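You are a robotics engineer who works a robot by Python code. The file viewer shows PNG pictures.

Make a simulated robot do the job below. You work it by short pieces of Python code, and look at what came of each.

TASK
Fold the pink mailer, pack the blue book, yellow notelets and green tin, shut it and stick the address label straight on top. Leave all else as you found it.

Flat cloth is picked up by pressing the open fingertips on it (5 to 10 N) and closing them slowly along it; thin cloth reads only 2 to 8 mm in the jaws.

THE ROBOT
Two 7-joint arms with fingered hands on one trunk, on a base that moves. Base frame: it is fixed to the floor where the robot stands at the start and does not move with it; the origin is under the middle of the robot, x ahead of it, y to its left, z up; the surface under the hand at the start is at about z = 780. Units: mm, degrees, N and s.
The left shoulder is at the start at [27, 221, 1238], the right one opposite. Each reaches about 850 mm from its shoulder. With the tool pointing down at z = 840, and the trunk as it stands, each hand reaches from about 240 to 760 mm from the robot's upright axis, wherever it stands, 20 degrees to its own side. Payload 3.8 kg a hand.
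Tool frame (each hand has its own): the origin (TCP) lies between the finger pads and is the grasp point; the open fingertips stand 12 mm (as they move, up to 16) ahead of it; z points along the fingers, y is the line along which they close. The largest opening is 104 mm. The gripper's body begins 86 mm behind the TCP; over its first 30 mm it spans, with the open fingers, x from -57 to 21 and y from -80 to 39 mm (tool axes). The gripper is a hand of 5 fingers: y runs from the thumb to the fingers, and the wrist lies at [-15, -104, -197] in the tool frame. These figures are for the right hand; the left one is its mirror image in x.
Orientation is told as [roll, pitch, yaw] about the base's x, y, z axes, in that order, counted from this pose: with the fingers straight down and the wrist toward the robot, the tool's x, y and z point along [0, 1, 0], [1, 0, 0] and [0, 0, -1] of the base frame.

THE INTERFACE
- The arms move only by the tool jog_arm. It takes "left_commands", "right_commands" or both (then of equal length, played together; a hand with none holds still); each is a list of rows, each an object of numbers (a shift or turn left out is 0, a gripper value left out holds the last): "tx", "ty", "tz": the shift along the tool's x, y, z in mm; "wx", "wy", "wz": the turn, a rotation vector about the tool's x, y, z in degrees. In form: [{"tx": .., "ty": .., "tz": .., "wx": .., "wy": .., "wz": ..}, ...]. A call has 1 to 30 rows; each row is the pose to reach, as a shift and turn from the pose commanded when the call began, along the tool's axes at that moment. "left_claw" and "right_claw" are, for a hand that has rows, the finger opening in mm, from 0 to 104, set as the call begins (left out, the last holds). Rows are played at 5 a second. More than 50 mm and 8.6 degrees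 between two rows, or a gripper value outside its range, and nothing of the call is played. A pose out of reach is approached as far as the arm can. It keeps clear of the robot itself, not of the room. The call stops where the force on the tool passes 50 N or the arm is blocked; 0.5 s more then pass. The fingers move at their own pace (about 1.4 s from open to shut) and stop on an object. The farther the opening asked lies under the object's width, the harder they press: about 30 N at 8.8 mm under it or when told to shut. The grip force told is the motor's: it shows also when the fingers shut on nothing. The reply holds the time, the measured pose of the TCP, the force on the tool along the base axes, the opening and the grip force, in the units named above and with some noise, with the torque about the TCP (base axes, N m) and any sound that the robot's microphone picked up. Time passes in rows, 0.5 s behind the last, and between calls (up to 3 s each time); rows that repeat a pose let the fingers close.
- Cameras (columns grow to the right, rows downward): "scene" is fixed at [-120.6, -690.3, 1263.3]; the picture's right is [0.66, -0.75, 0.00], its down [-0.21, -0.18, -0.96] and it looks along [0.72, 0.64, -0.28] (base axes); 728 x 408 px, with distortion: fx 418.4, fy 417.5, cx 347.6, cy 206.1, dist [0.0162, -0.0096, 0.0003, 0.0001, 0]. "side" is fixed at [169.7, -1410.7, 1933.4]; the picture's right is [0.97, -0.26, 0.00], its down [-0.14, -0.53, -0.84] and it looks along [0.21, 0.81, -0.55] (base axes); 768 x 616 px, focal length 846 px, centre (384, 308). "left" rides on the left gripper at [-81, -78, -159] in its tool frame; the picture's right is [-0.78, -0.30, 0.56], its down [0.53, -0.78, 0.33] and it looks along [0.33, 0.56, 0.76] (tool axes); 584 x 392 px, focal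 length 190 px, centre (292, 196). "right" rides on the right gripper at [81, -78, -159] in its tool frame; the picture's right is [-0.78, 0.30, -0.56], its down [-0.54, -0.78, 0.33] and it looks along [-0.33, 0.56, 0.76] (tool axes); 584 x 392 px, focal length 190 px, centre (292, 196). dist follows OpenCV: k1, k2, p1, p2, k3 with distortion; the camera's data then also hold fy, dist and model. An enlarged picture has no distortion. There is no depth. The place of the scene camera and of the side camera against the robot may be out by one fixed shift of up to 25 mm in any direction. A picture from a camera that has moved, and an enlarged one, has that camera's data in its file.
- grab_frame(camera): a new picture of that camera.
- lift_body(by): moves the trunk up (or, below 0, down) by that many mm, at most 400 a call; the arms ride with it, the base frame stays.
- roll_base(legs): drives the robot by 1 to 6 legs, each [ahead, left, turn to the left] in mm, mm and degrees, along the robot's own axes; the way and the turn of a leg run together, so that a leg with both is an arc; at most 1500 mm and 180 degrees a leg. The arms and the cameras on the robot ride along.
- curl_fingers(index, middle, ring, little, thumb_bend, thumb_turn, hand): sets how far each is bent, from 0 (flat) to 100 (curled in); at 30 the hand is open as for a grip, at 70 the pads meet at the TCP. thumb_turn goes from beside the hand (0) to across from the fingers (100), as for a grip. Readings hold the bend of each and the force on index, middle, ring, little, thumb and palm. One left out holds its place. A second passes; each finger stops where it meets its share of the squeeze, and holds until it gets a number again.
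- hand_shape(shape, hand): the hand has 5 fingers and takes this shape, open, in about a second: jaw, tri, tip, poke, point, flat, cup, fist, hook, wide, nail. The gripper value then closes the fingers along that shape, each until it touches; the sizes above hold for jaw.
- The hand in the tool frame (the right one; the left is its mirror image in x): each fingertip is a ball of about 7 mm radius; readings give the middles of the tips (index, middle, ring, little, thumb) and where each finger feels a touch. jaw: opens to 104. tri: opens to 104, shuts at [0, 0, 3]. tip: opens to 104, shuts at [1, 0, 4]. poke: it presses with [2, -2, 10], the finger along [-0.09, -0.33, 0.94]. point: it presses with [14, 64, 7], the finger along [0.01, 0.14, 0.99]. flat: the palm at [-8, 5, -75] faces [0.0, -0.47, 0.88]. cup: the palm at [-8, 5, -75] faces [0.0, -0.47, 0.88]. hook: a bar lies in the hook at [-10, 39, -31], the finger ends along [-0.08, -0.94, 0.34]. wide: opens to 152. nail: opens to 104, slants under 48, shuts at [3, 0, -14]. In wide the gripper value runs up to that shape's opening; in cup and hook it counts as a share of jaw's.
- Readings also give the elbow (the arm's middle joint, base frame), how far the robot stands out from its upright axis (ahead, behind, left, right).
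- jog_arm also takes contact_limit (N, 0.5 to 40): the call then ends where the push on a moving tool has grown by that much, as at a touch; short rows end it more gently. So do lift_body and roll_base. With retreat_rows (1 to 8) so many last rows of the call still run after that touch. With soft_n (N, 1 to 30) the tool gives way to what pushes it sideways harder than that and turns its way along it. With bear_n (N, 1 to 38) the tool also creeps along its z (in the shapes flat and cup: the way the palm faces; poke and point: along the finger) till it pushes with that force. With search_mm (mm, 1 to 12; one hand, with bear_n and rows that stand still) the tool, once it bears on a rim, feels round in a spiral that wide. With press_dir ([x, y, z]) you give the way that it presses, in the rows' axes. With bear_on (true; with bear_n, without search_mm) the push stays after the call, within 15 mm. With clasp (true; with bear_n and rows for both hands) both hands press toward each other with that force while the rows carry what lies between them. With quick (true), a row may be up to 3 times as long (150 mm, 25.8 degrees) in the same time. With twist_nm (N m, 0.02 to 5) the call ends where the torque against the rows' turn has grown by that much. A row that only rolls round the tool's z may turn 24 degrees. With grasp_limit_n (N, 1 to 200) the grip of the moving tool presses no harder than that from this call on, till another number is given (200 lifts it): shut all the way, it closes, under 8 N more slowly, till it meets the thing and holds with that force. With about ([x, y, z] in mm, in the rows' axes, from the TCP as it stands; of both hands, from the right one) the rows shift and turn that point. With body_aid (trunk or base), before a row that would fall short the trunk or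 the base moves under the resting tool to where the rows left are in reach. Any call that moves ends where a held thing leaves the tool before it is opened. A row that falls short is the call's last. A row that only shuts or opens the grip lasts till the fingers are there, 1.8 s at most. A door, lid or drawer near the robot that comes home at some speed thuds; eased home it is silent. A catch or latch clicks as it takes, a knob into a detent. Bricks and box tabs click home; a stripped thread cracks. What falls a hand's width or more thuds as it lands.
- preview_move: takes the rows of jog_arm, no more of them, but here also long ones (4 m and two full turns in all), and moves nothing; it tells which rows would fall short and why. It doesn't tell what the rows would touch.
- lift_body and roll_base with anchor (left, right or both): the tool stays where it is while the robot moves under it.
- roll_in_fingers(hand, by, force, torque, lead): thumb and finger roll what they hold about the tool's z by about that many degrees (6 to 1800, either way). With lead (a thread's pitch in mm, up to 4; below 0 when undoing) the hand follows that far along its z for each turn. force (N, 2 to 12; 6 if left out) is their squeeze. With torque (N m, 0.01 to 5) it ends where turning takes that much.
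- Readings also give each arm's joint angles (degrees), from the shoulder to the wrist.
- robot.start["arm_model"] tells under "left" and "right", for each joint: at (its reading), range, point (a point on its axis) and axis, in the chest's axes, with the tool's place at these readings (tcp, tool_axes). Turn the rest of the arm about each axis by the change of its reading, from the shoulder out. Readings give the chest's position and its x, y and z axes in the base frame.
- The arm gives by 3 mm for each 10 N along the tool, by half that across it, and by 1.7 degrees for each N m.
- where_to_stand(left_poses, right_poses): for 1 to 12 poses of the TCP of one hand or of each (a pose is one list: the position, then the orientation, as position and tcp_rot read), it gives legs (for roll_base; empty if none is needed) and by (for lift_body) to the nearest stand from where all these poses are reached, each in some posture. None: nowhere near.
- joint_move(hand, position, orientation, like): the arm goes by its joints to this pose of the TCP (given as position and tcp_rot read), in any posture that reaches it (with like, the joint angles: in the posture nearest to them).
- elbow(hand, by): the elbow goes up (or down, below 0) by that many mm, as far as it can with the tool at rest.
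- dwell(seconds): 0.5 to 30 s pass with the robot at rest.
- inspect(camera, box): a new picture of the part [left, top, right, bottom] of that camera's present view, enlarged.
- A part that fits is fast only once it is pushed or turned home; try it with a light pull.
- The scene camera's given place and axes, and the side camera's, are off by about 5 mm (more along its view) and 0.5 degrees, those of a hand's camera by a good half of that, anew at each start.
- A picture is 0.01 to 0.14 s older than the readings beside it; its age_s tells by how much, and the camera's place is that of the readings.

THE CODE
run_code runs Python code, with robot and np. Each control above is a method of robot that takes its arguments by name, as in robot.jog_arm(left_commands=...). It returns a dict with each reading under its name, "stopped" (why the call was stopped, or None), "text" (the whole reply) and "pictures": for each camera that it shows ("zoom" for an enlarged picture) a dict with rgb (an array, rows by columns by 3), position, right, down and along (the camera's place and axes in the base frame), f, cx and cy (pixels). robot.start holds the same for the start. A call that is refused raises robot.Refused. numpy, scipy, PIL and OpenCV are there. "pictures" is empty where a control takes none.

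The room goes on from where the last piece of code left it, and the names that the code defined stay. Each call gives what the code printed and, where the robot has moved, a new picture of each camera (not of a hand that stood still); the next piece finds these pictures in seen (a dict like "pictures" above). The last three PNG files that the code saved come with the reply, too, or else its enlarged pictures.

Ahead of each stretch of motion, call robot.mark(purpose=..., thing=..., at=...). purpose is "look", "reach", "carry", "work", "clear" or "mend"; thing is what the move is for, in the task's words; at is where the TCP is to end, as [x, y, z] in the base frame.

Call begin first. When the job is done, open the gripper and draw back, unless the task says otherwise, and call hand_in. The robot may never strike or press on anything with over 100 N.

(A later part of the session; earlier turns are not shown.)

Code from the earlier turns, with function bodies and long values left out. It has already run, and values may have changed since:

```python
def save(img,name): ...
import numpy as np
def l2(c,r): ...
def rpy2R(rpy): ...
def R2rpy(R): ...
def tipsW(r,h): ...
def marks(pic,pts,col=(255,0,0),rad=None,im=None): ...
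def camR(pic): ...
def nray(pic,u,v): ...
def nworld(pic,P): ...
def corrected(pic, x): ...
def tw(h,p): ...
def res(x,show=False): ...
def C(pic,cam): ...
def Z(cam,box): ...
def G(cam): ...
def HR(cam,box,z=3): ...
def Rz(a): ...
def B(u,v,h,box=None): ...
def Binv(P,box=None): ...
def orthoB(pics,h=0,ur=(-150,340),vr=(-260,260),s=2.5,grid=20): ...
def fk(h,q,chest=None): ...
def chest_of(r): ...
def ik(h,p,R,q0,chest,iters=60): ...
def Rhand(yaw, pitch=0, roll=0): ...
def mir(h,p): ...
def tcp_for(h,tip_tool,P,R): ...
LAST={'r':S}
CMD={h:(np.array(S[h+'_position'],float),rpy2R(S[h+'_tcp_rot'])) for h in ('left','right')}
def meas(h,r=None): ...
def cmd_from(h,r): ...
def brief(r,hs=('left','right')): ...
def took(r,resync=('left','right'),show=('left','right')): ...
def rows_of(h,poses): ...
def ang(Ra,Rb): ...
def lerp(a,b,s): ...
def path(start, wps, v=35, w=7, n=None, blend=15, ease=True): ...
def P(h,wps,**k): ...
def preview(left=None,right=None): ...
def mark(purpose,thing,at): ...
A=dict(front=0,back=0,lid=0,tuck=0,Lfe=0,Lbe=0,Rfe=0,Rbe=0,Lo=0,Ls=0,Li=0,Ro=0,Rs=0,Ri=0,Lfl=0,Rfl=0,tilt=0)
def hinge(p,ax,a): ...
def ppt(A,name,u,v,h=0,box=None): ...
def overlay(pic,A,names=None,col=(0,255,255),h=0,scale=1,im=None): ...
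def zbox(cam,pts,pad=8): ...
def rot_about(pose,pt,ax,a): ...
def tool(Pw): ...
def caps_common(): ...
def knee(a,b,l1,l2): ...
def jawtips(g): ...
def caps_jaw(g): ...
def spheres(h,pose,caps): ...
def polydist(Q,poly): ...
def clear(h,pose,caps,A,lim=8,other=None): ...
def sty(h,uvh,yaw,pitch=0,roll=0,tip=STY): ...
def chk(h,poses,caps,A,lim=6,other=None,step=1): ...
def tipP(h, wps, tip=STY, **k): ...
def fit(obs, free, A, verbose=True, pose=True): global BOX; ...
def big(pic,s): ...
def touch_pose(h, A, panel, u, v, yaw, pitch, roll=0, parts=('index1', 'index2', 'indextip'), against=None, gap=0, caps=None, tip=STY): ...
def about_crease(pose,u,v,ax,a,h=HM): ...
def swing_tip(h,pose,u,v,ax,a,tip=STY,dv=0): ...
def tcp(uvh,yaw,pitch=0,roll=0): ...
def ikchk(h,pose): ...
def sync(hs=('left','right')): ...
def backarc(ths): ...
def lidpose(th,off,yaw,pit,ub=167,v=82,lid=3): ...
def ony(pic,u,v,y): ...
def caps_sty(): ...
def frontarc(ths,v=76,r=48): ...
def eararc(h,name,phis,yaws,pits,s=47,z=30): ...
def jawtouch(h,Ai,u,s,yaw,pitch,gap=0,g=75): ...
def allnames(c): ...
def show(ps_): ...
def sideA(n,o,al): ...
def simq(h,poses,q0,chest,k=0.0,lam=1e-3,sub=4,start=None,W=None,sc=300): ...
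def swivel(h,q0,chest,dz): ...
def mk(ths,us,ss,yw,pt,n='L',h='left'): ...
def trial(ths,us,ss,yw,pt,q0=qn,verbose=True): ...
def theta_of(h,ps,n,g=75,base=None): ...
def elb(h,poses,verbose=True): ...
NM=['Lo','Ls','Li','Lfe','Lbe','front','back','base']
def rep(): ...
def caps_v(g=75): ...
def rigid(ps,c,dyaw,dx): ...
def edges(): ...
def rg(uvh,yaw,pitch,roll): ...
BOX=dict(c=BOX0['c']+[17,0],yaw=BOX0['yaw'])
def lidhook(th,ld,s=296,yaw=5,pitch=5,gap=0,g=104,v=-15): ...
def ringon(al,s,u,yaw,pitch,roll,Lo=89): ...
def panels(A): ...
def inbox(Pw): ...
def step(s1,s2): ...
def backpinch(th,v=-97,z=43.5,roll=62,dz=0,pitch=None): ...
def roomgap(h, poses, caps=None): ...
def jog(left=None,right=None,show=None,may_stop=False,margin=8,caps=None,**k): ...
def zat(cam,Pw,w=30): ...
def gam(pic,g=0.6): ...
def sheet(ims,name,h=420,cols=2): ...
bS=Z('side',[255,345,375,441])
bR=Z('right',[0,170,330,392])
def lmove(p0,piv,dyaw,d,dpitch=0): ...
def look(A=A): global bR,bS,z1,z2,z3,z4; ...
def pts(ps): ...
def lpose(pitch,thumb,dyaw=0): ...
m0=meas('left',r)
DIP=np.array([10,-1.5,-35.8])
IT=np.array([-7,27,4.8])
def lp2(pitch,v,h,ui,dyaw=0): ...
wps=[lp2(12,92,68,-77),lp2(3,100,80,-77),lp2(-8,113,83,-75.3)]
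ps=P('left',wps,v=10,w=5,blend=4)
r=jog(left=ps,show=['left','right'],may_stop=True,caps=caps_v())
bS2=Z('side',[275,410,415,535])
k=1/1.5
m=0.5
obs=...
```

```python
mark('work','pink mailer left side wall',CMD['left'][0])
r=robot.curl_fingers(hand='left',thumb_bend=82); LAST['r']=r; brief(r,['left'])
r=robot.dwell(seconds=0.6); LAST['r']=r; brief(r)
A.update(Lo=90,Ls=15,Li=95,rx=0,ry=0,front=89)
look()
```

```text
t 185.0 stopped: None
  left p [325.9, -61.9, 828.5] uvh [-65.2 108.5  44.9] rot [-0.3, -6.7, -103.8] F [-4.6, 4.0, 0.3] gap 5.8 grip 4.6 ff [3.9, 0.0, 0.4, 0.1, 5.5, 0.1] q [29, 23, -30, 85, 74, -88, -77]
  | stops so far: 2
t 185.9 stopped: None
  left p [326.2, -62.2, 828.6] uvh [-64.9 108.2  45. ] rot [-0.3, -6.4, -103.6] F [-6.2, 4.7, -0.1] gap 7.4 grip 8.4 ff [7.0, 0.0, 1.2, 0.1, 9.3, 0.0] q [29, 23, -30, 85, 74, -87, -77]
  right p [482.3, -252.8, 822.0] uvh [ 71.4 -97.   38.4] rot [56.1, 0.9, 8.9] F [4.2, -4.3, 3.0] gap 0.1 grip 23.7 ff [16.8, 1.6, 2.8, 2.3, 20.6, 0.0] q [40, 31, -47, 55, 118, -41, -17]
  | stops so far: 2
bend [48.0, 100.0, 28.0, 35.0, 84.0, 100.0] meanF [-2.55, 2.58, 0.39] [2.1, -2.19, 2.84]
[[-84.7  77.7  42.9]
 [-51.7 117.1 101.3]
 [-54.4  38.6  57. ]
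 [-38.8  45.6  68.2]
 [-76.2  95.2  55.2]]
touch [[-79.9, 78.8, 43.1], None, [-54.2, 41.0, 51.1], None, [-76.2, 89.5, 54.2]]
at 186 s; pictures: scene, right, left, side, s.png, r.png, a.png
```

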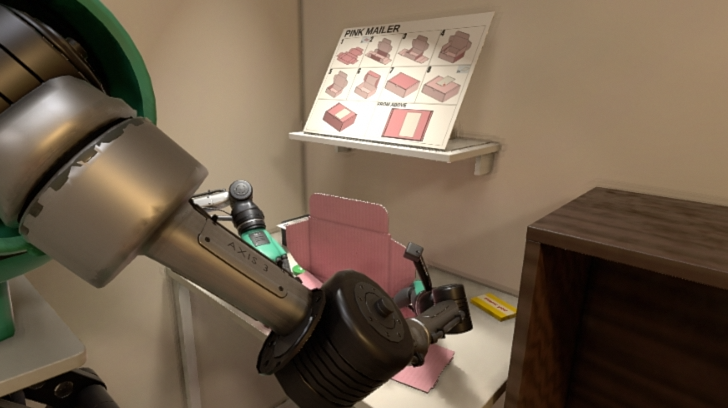

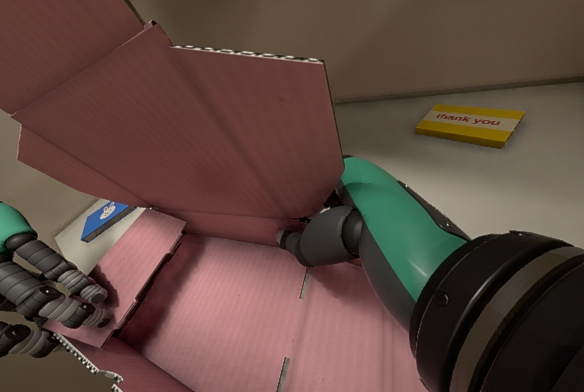

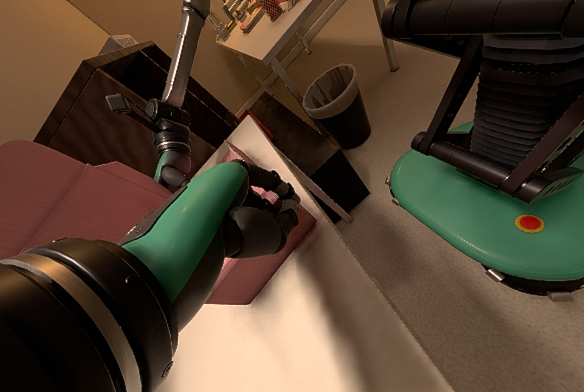

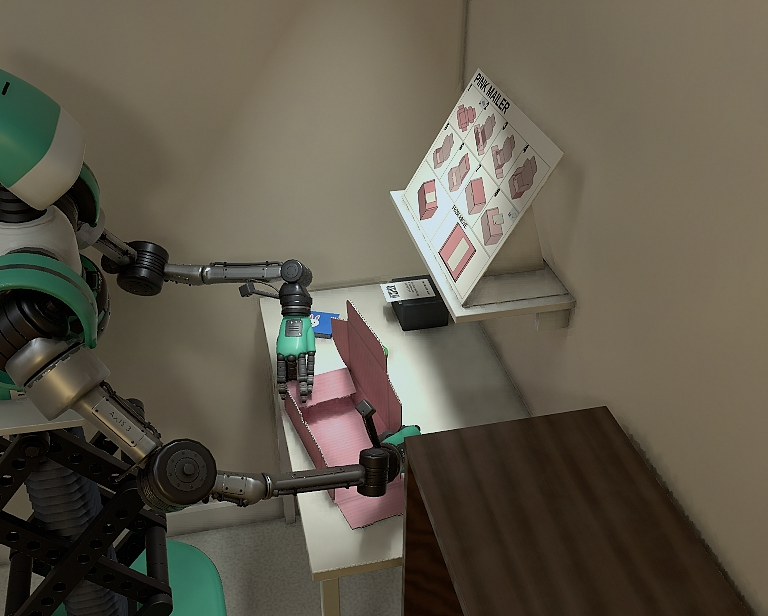

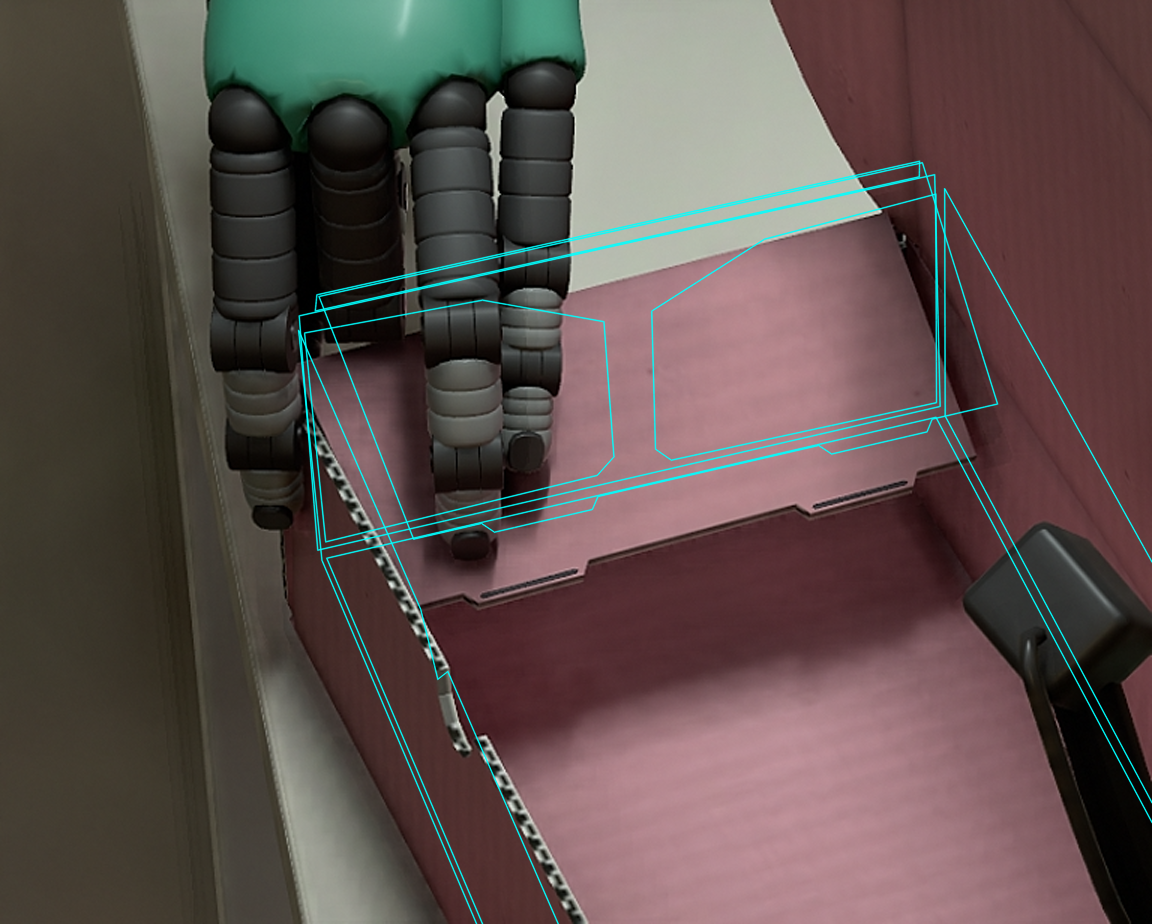

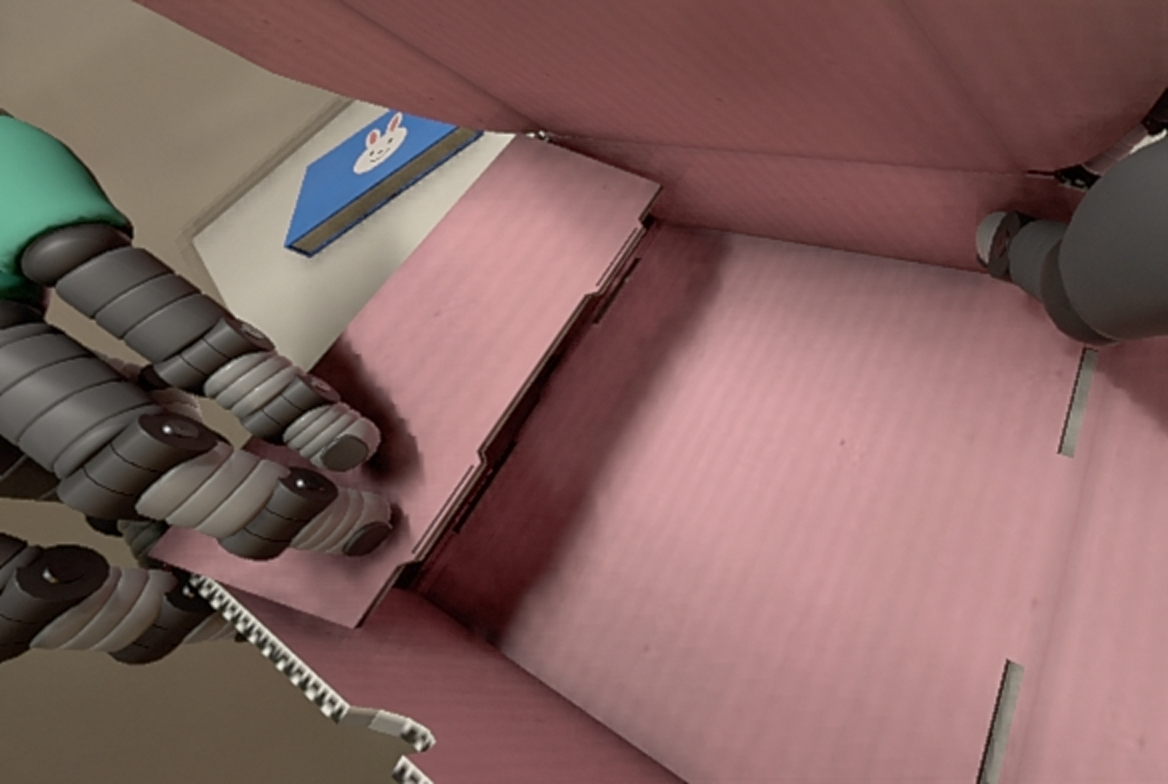

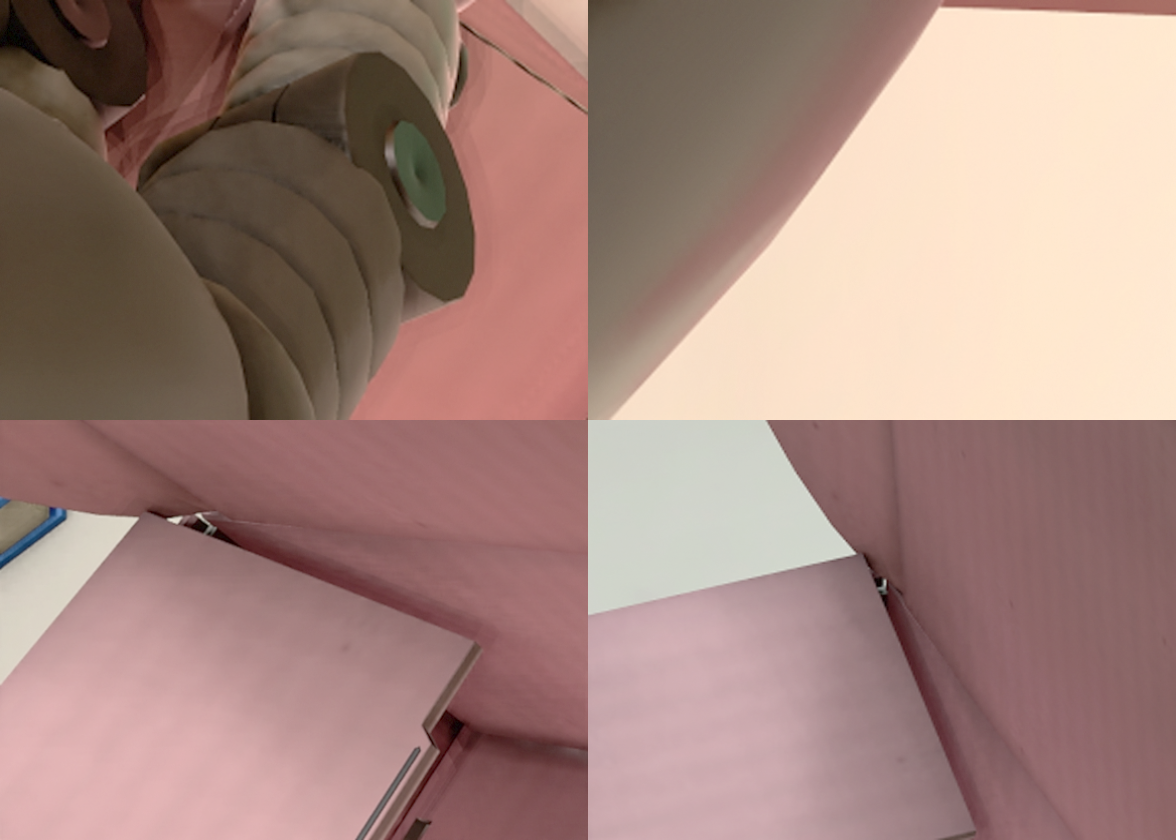

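```python
bS2=Z('side',[275,410,415,535]); save(big(bS2,1.5)['rgb'],'s2.png'); bS=Z('side',[255,345,375,441]); save(big(gam(bS,0.8),1.5)['rgb'],'s.png')
bL2=Z('left',[190,170,340,320]); save(big(gam(bL2,0.7),2)['rgb'],'l.png')
```

```text
at 186 s; pictures: s2.png, s.png, l.png
```

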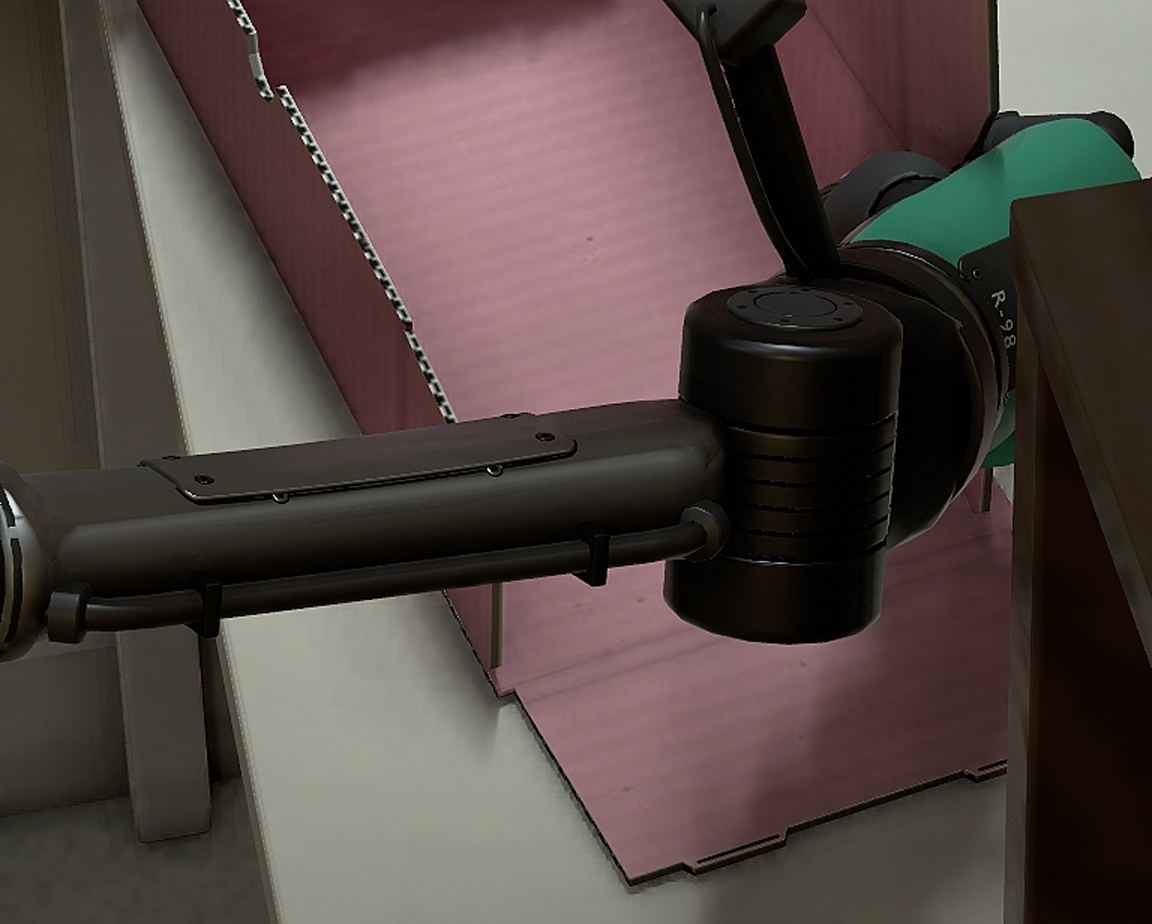

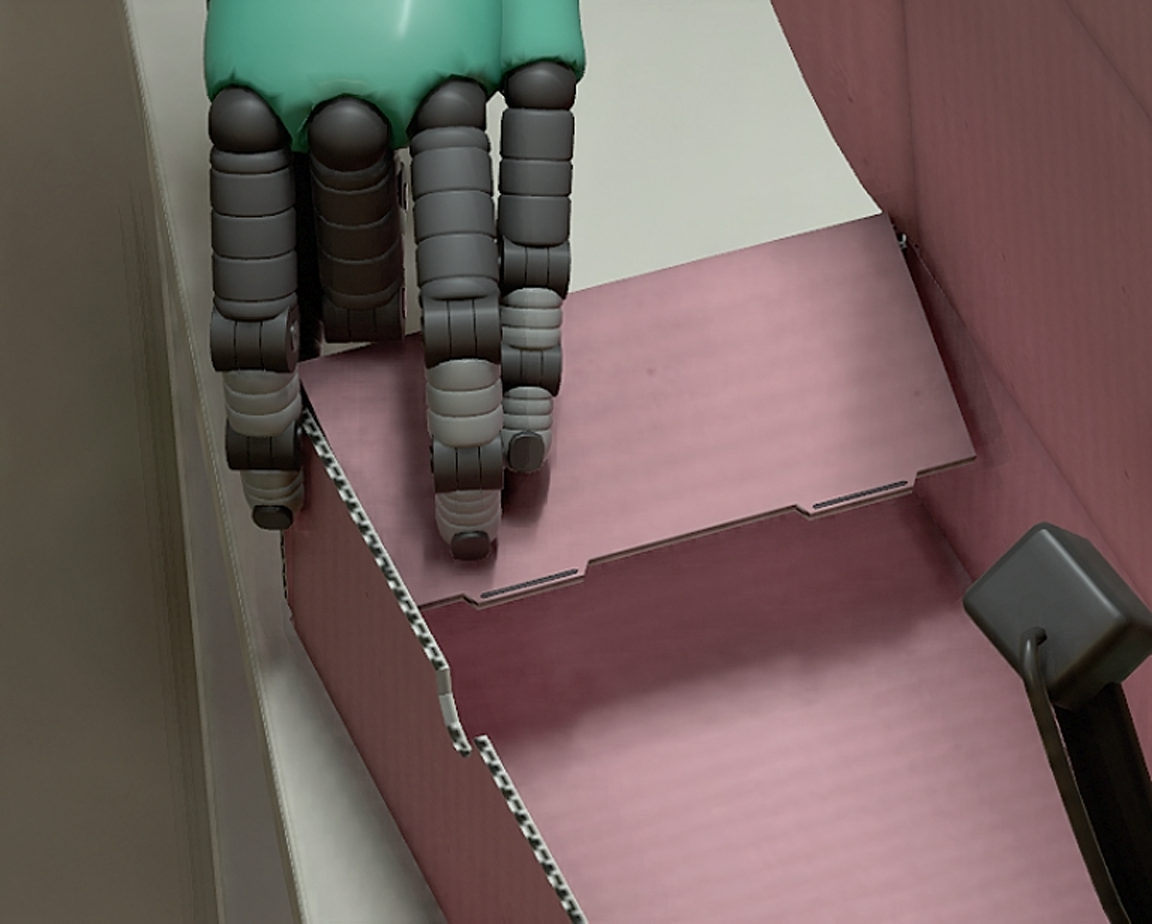

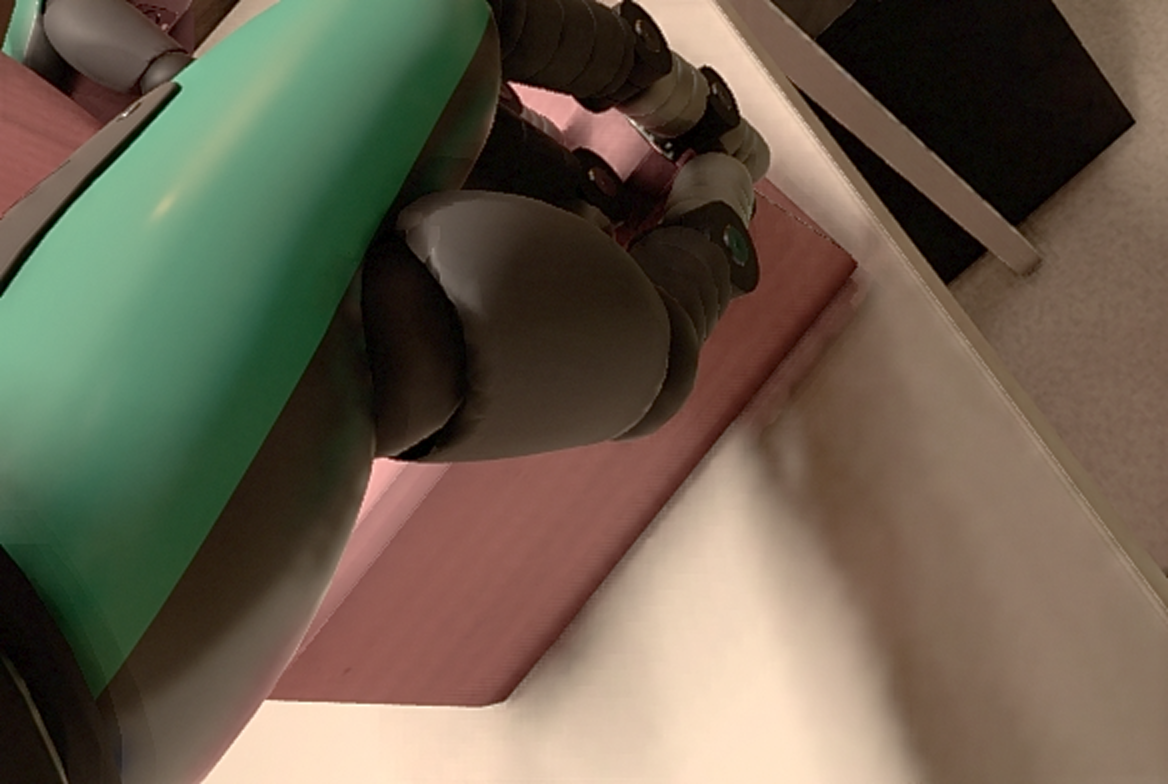

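```python
k=1/1.5; m=0.5
obs=[(bS2,629*k,880*k,'Ri',-63.5,-238.8,0),(bS2,499*k,695*k,'Ro',-70.5,-171.5,0),
(bS2,407*k,324*k,'front',-132.3,-105.3,-1.5),
(bR,1078*m,402*m,'base',36.5,-101.5,0),(bR,660*m,186*m,'Li',63.5,238.8,-3),(bR,358*m,626*m,'Li',-63.5,238.8,-3),(bR,517*m,133*m,'Li',66.7,177,-3),(bR,618*m,290*m,'base',36.5,101.5,0),(bR,1030*m,172*m,'back',131.7,-96.5,0),
(bS,443*k,667*k,'front',-132.3,10,-1.5),(bS,482*k,739*k,'front',-132.3,-10,-1.5),(bS,974*k,456*k,'Li',63.5,238.8,-3),(bS,883*k,212*k,'Li',66.7,177,-3),(bS,302*k,362*k,'Li',-66.7,177,-3),(bS,905*k,240*k,'back',129.5,105.3,-1.5),
(bL2,858*m,264*m,'Lo',-70.5,107.3,-3),(bL2,506*m,702*m,'Lo',70.5,107.3,-3)]
fit(obs,['front','back','Lo','Li','rx','ry'],A)
r=robot.dwell(seconds=0.5); LAST['r']=r; brief(r)
rep(); print(inbox(tipsW(LAST['r'],'left')).round(1)); print(inbox(tipsW(LAST['r'],'right')).round(1)); edges()
p,R=meas('left',r); print('touch',[None if t is None else Binv(p+R@np.array(t)).round(1).tolist() for t in r['left_touch']], r['left_bend'], r['left_fingertips'])
print('DIP',Binv(p+R@DIP).round(1),'PIP',Binv(p+R@np.array([10,23.7,-30.4])).round(1))
save(overlay(gam(bS,0.8),A,NM,h=-3,scale=1.5),'s.png')
```

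```text
c [ 398.3 -181. ] yaw 9.18 {'front': np.float64(91.3), 'back': np.float64(87.3), 'Lo': np.float64(88.6), 'Li': np.float64(99.8), 'rx': np.float64(0.0), 'ry': np.float64(-0.6)} err [0.7 0.5 0.6 1.8 0.8 0.9 0.3 0.3 3.8 1.8 0.7 1.2 1.8 1.7 3.  0.8 1.2]
t 186.7 stopped: None
  left p [325.9, -62.0, 828.5] uvh [-52.5 129.   44.9] rot [-0.3, -6.7, -103.8] F [-5.5, 5.1, 0.9] gap 7.7 grip 9.1 ff [7.0, 0.0, 1.4, 0.1, 9.7, 0.1] q [29, 23, -30, 85, 74, -88, -77]
  right p [482.4, -255.3, 820.9] uvh [ 71.2 -86.8  37.3] rot [56.0, 0.9, 9.0] F [4.1, -5.6, 2.3] gap 0.1 grip 23.8 ff [17.4, 1.6, 3.0, 2.4, 20.7, 0.0] q [40, 31, -47, 55, 118, -41, -17]
  | stops so far: 2
Lfe -127.5 144 [-28.4 103.8  55.7]
Lfe -114 170 [ -2.8 103.8  41.3]
Lbe 127 144 [ 33.7 103.8  57.2]
Lbe 114 169.5 [  7.5 103.8  45.7]
Lo 0 171.5 [  0.7 107.4  62. ]
Li 0 177 [  0.7 108.2  65.9]
Li 0 238.8 [ 0.5 51.5 41.3]
[[-75.3 195.5  18.2]
 [-39.7 136.4 -20.3]
 [-48.1 226.6 -11.6]
 [-31.  215.8 -19.2]
 [-67.1 174.3   9.3]]
[[-75.3  98.4  42.6]
 [-39.7 137.3 101.4]
 [-48.1  58.   57.5]
 [-31.   65.   68.8]
 [-67.1 114.3  59.2]]
[[  74.9  -80.3   41.5]
 [  76.5  -89.6   26.4]
 [  74.7 -101.4   16.3]
 [  73.7 -120.9    9.1]
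 [  63.4  -84.6   35.8]]
table edge u at v: [(107, -79.2), (0, -99.7), (-107, -120.2), (-210, -139.9)]
touch [[-69.6, 98.6, 42.6], None, [-45.5, 60.9, 52.1], None, [-67.2, 109.1, 54.7]] [47.0, 100.0, 27.0, 35.0, 84.0, 100.0] [[-8.6, 36.4, 6.6], [9.2, -6.4, -57.4], [32.3, 64.4, -5.1], [45.3, 52.7, -17.7], [-7.2, 20.5, -11.9]]
DIP [-40.9 130.2  80.2] PIP [-50.9 106.6  77.8]
at 187 s; pictures: scene, side, s.png
```

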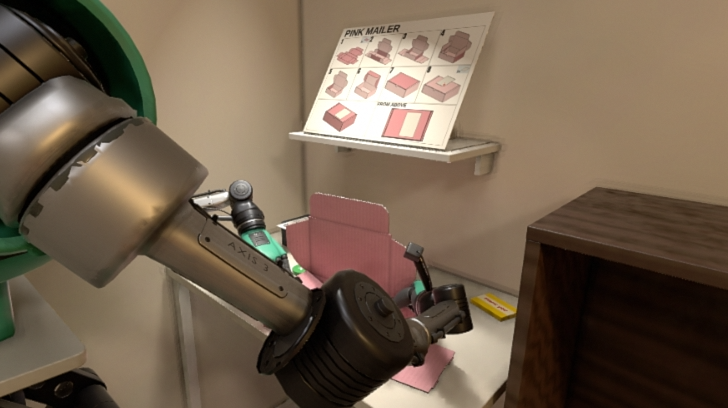

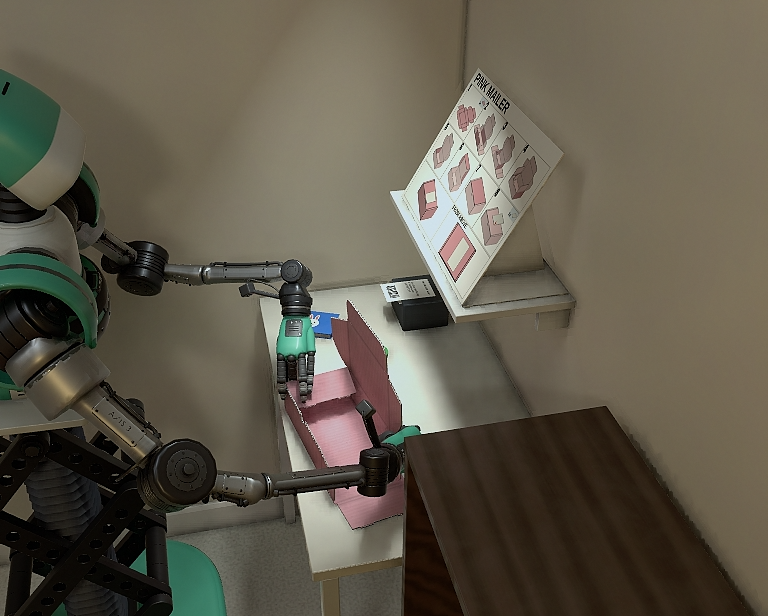

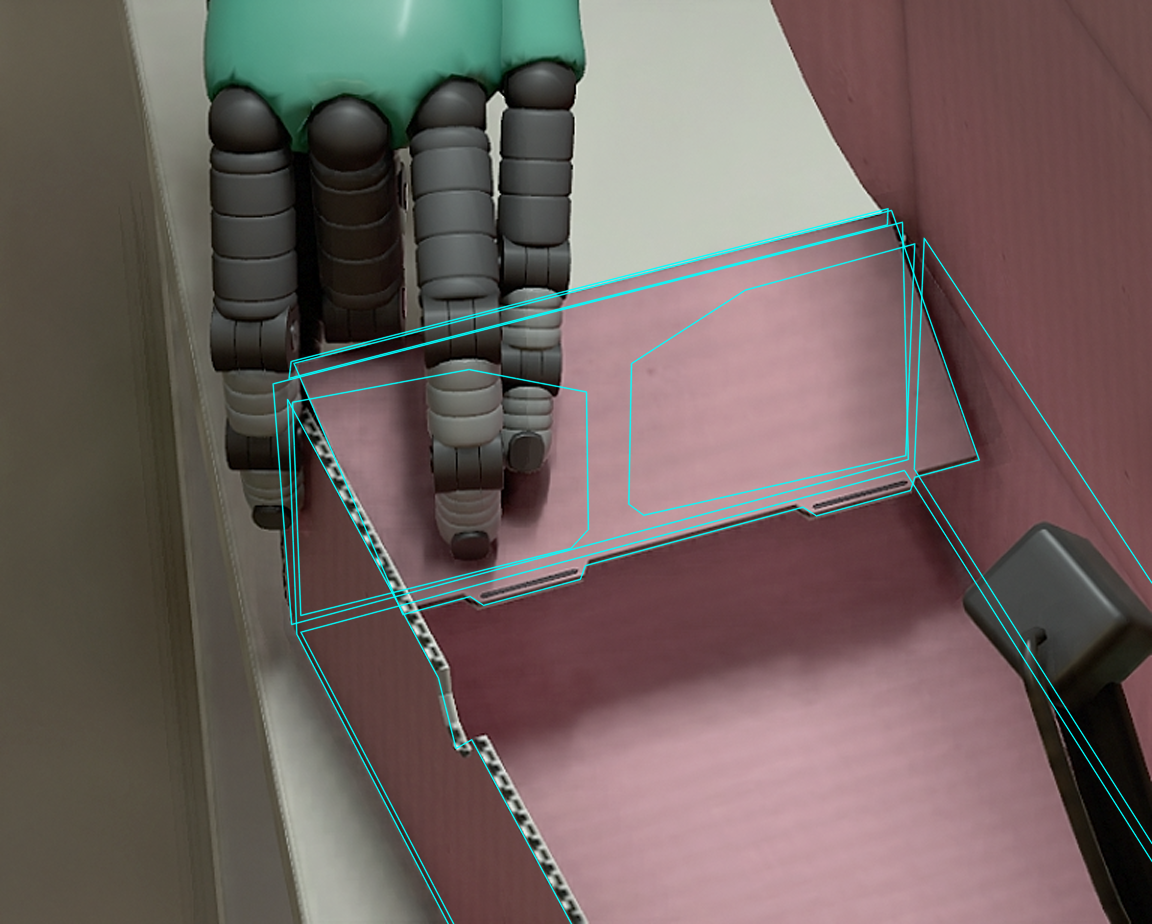

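```python
A['rx']=0; A['ry']=0
r=LAST['r']; cR=CMD['right']; sync(('left',)); CMD['right']=cR
p0=CMD['left']; print('cmd-meas',(Binv(p0[0])-Binv(meas('left',r)[0])).round(1), round(ang(p0[1],meas('left',r)[1]),2))
th=tipsW(r,'left')[4]
ps=[lmove(p0,th,0,(0,0,-d),dp) for d,dp in ((2,1),(4.5,3),(7,6),(9,9),(11,12),(12,13))]
o=elb('left',ps)
mark('work','pink mailer left side wall',ps[-1][0])
r=jog(left=ps+[ps[-1]]*2,show=['left','right'],may_stop=True,caps=caps_v())
p,R=meas('left',r); print('DIP',Binv(p+R@DIP).round(1),'PIP',Binv(p+R@np.array([10,23.7,-30.4])).round(1))
A.update(Lo=90,Ls=60,Li=85)
look()
```

```text
cmd-meas [ 1.2 -3.   1.5] 0.65
left elbow x 69.0 89.0 y 168.0 179.0 z 1000.0 1009.0 q end [ 34.  21. -37.  83.  65. -91. -68.] margin [ 96.  44. 110.  60.  91.  24.  96.]
t 188.2 stopped: stopped in row 6 (left hand): the held thing left the tool; the commanded pose is now the measured one
  left p [326.3, -62.1, 829.6] uvh [-52.1 128.8  46. ] rot [-3.4, 1.7, -103.9] F [-0.9, 1.2, 0.7] gap 6.8 grip 4.2 ff [1.9, 1.7, 0.6, 0.0, 3.3, 0.1] q [33, 22, -35, 85, 68, -90, -70]
  right p [483.6, -253.7, 821.5] uvh [ 72.6 -85.4  37.9] rot [56.0, 0.8, 8.9] F [1.5, 0.0, 1.3] gap 0.1 grip 23.9 ff [16.1, 0.8, 1.7, 1.2, 18.9, 0.0] q [40, 31, -47, 55, 118, -41, -18]
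  | left joints allow a turn about the tool's z of: [120.0, -160.0]
  | stops so far: 2
  | stopped in row 6 (left hand): the held thing left the tool; the commanded pose is now the measured one
DIP [-40.8 124.5  81.2] PIP [-50.9 101.6  75. ]
bend [52.0, 98.0, 27.0, 35.0, 80.0, 100.0] meanF None None
[[-70.4 105.1  39.3]
 [-37.4 127.2  99.8]
 [-47.4  56.8  47.3]
 [-30.3  61.8  59.4]
 [-59.6 119.9  51.3]]
touch [[-64.8, 105.9, 40.0], [-48.1, 112.4, 71.0], [-46.8, 60.5, 41.3], None, [-58.5, 114.7, 50.9]]
at 189 s; pictures: scene, left, side, s.png, r.png, a.png
```

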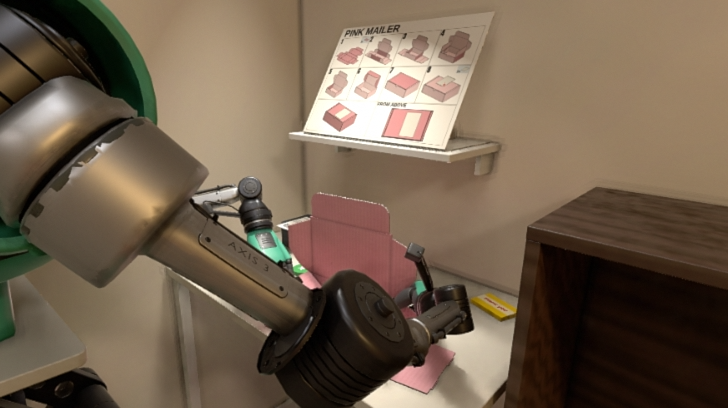

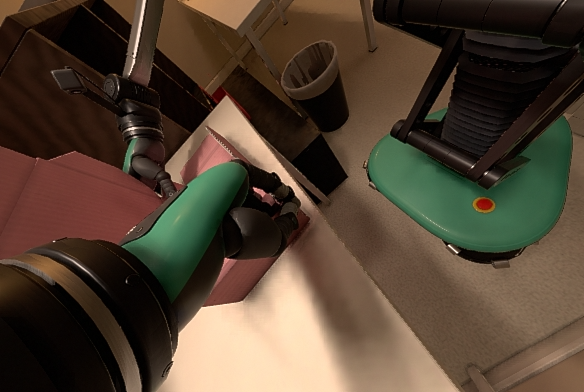

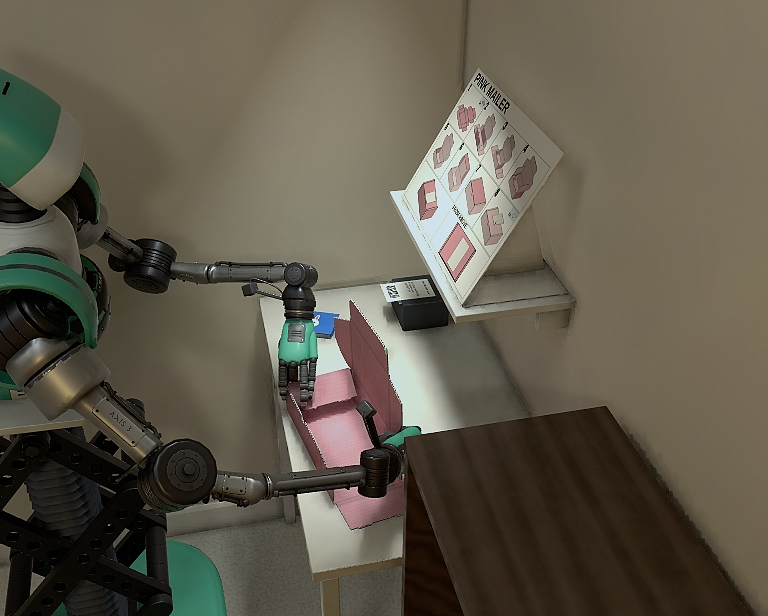

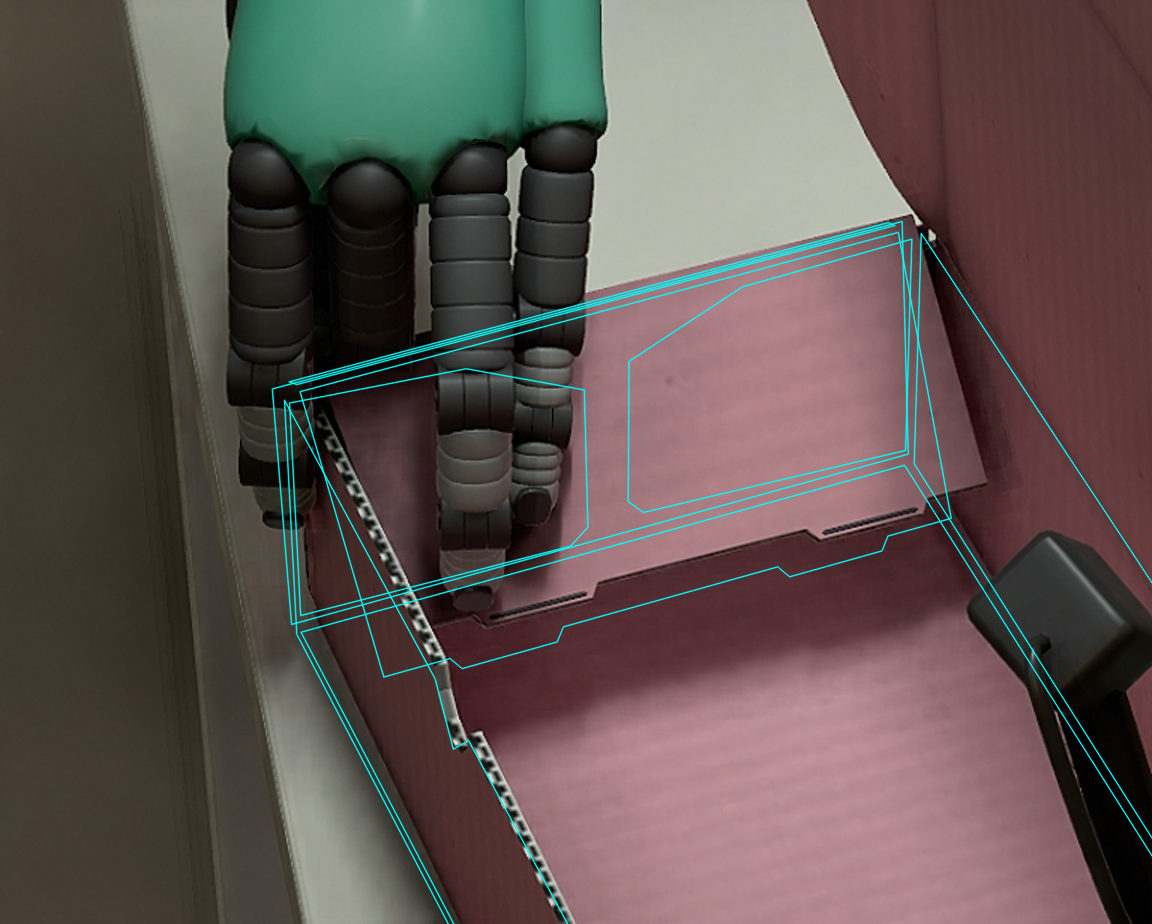

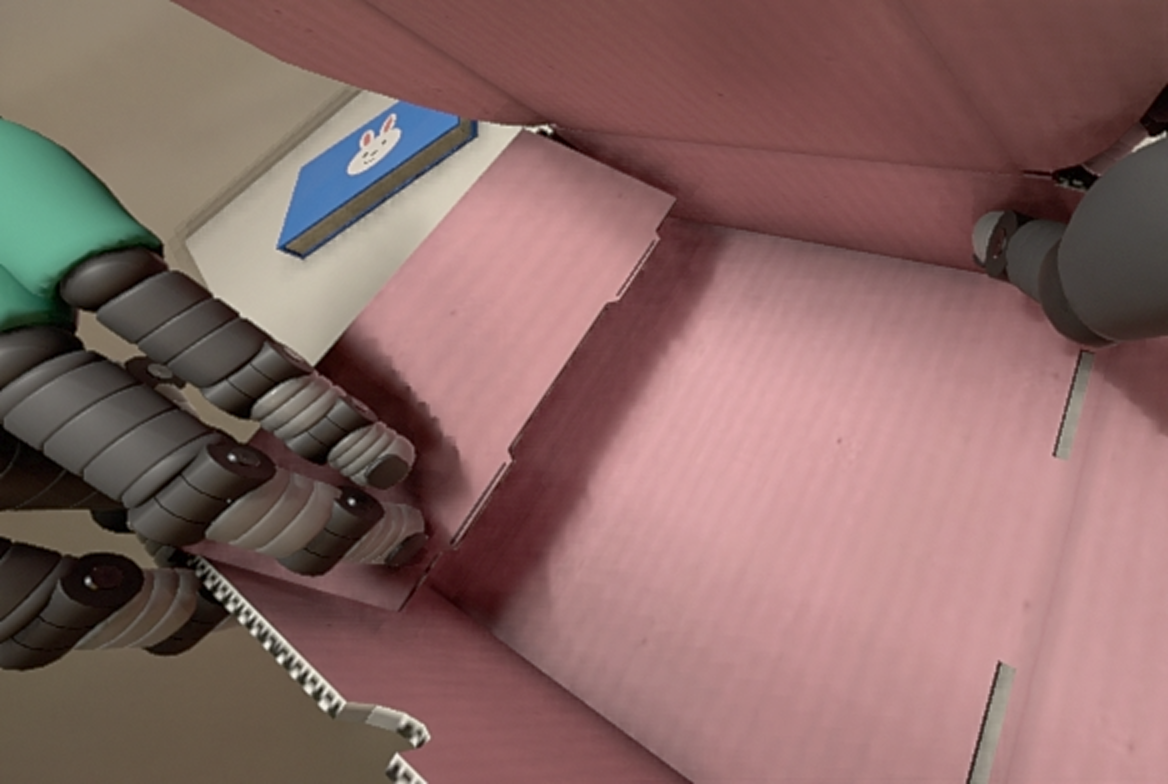

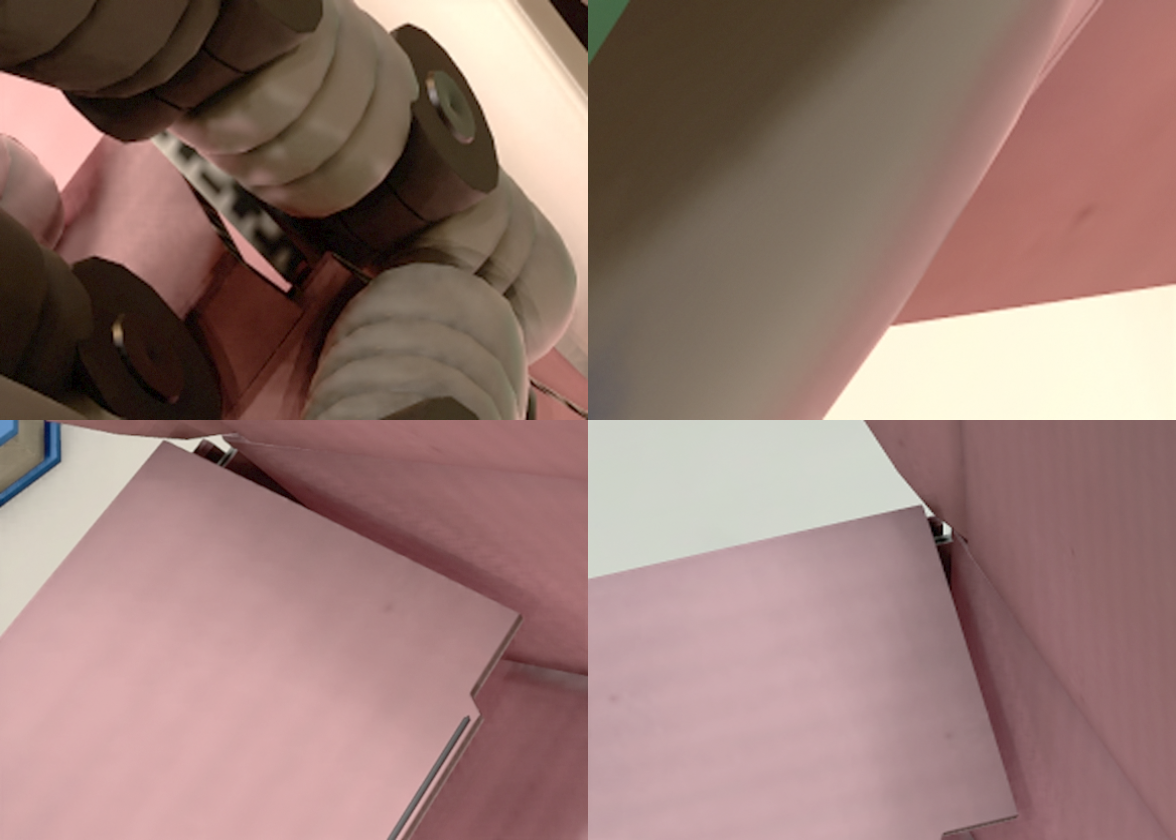

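```python
r=LAST['r']; sync()
pR=CMD['right']; pL=CMD['left']
def boxrot(pivot_uv,dyaw):
    global BOX
    pv=B(pivot_uv[0],pivot_uv[1],0)[:2]; c=pv+Rz(dyaw)[:2,:2]@(BOX['c']-pv); BOX=dict(c=c,yaw=BOX['yaw']+dyaw)
boxrot((70,-85),-1.4)
def shift(p,d): return (p[0]+Rz(BOX['yaw'])@np.array(d,float),p[1])
psL=[shift(pL,d) for d in ((0,-1,-1.5),(0,-3,-3.5),(0,-5.5,-5),(0,-7,-6))]
psR=[shift(pR,d) for d in ((0,0,-2),(-0.5,0,-3.5),(-1.5,0.5,-4),(-2,1,-4))]
mark('work','pink mailer left side wall',psL[-1][0])
r=jog(left=psL+[psL[-1]]*2,right=psR,show=['left','right'],may_stop=True,caps=caps_v())
p,R=meas('left',r); print('DIP',Binv(p+R@DIP).round(1),'PIP',Binv(p+R@np.array([10,23.7,-30.4])).round(1))
A.update(Lo=90,Ls=30,Li=95)
look()
```

```text
t 190.0 stopped: stopped in row 4 (left hand): the held thing left the tool; the commanded pose is now the measured one
  left p [327.9, -65.9, 828.1] uvh [-56.2 121.8  44.5] rot [-3.1, 1.1, -104.2] F [-0.3, 0.2, 0.7] gap 5.4 grip 4.0 ff [1.6, 3.1, 0.4, 0.0, 2.6, 0.0] q [33, 22, -35, 84, 68, -90, -71]
  right p [483.9, -259.0, 820.6] uvh [ 72.2 -90.6  37. ] rot [55.8, 0.4, 8.8] F [1.4, -1.3, 2.3] gap 0.1 grip 23.6 ff [16.7, 1.1, 1.4, 1.0, 19.1, 0.1] q [40, 30, -46, 54, 118, -42, -18]
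  | left joints allow a turn about the tool's z of: [120.0, -160.0]
  | right joints allow a turn about the tool's z of: [100.0, -20.0]
  | stops so far: 2
  | stopped in row 4 (left hand): the held thing left the tool; the commanded pose is now the measured one
DIP [-44.8 118.1  79.7] PIP [-54.5  95.   73.9]
bend [53.0, 97.0, 27.0, 35.0, 81.0, 100.0] meanF None None
[[-72.6  97.8  39. ]
 [-43.1 122.2  98.6]
 [-49.9  51.2  46.4]
 [-33.2  55.4  58.7]
 [-64.4 113.1  50.5]]
touch [[-67.3, 99.3, 39.3], [-51.9, 107.0, 71.1], [-49.5, 53.6, 40.5], None, [-62.5, 106.4, 50.5]]
at 192 s; pictures: scene, side, s.png, r.png, a.png
```

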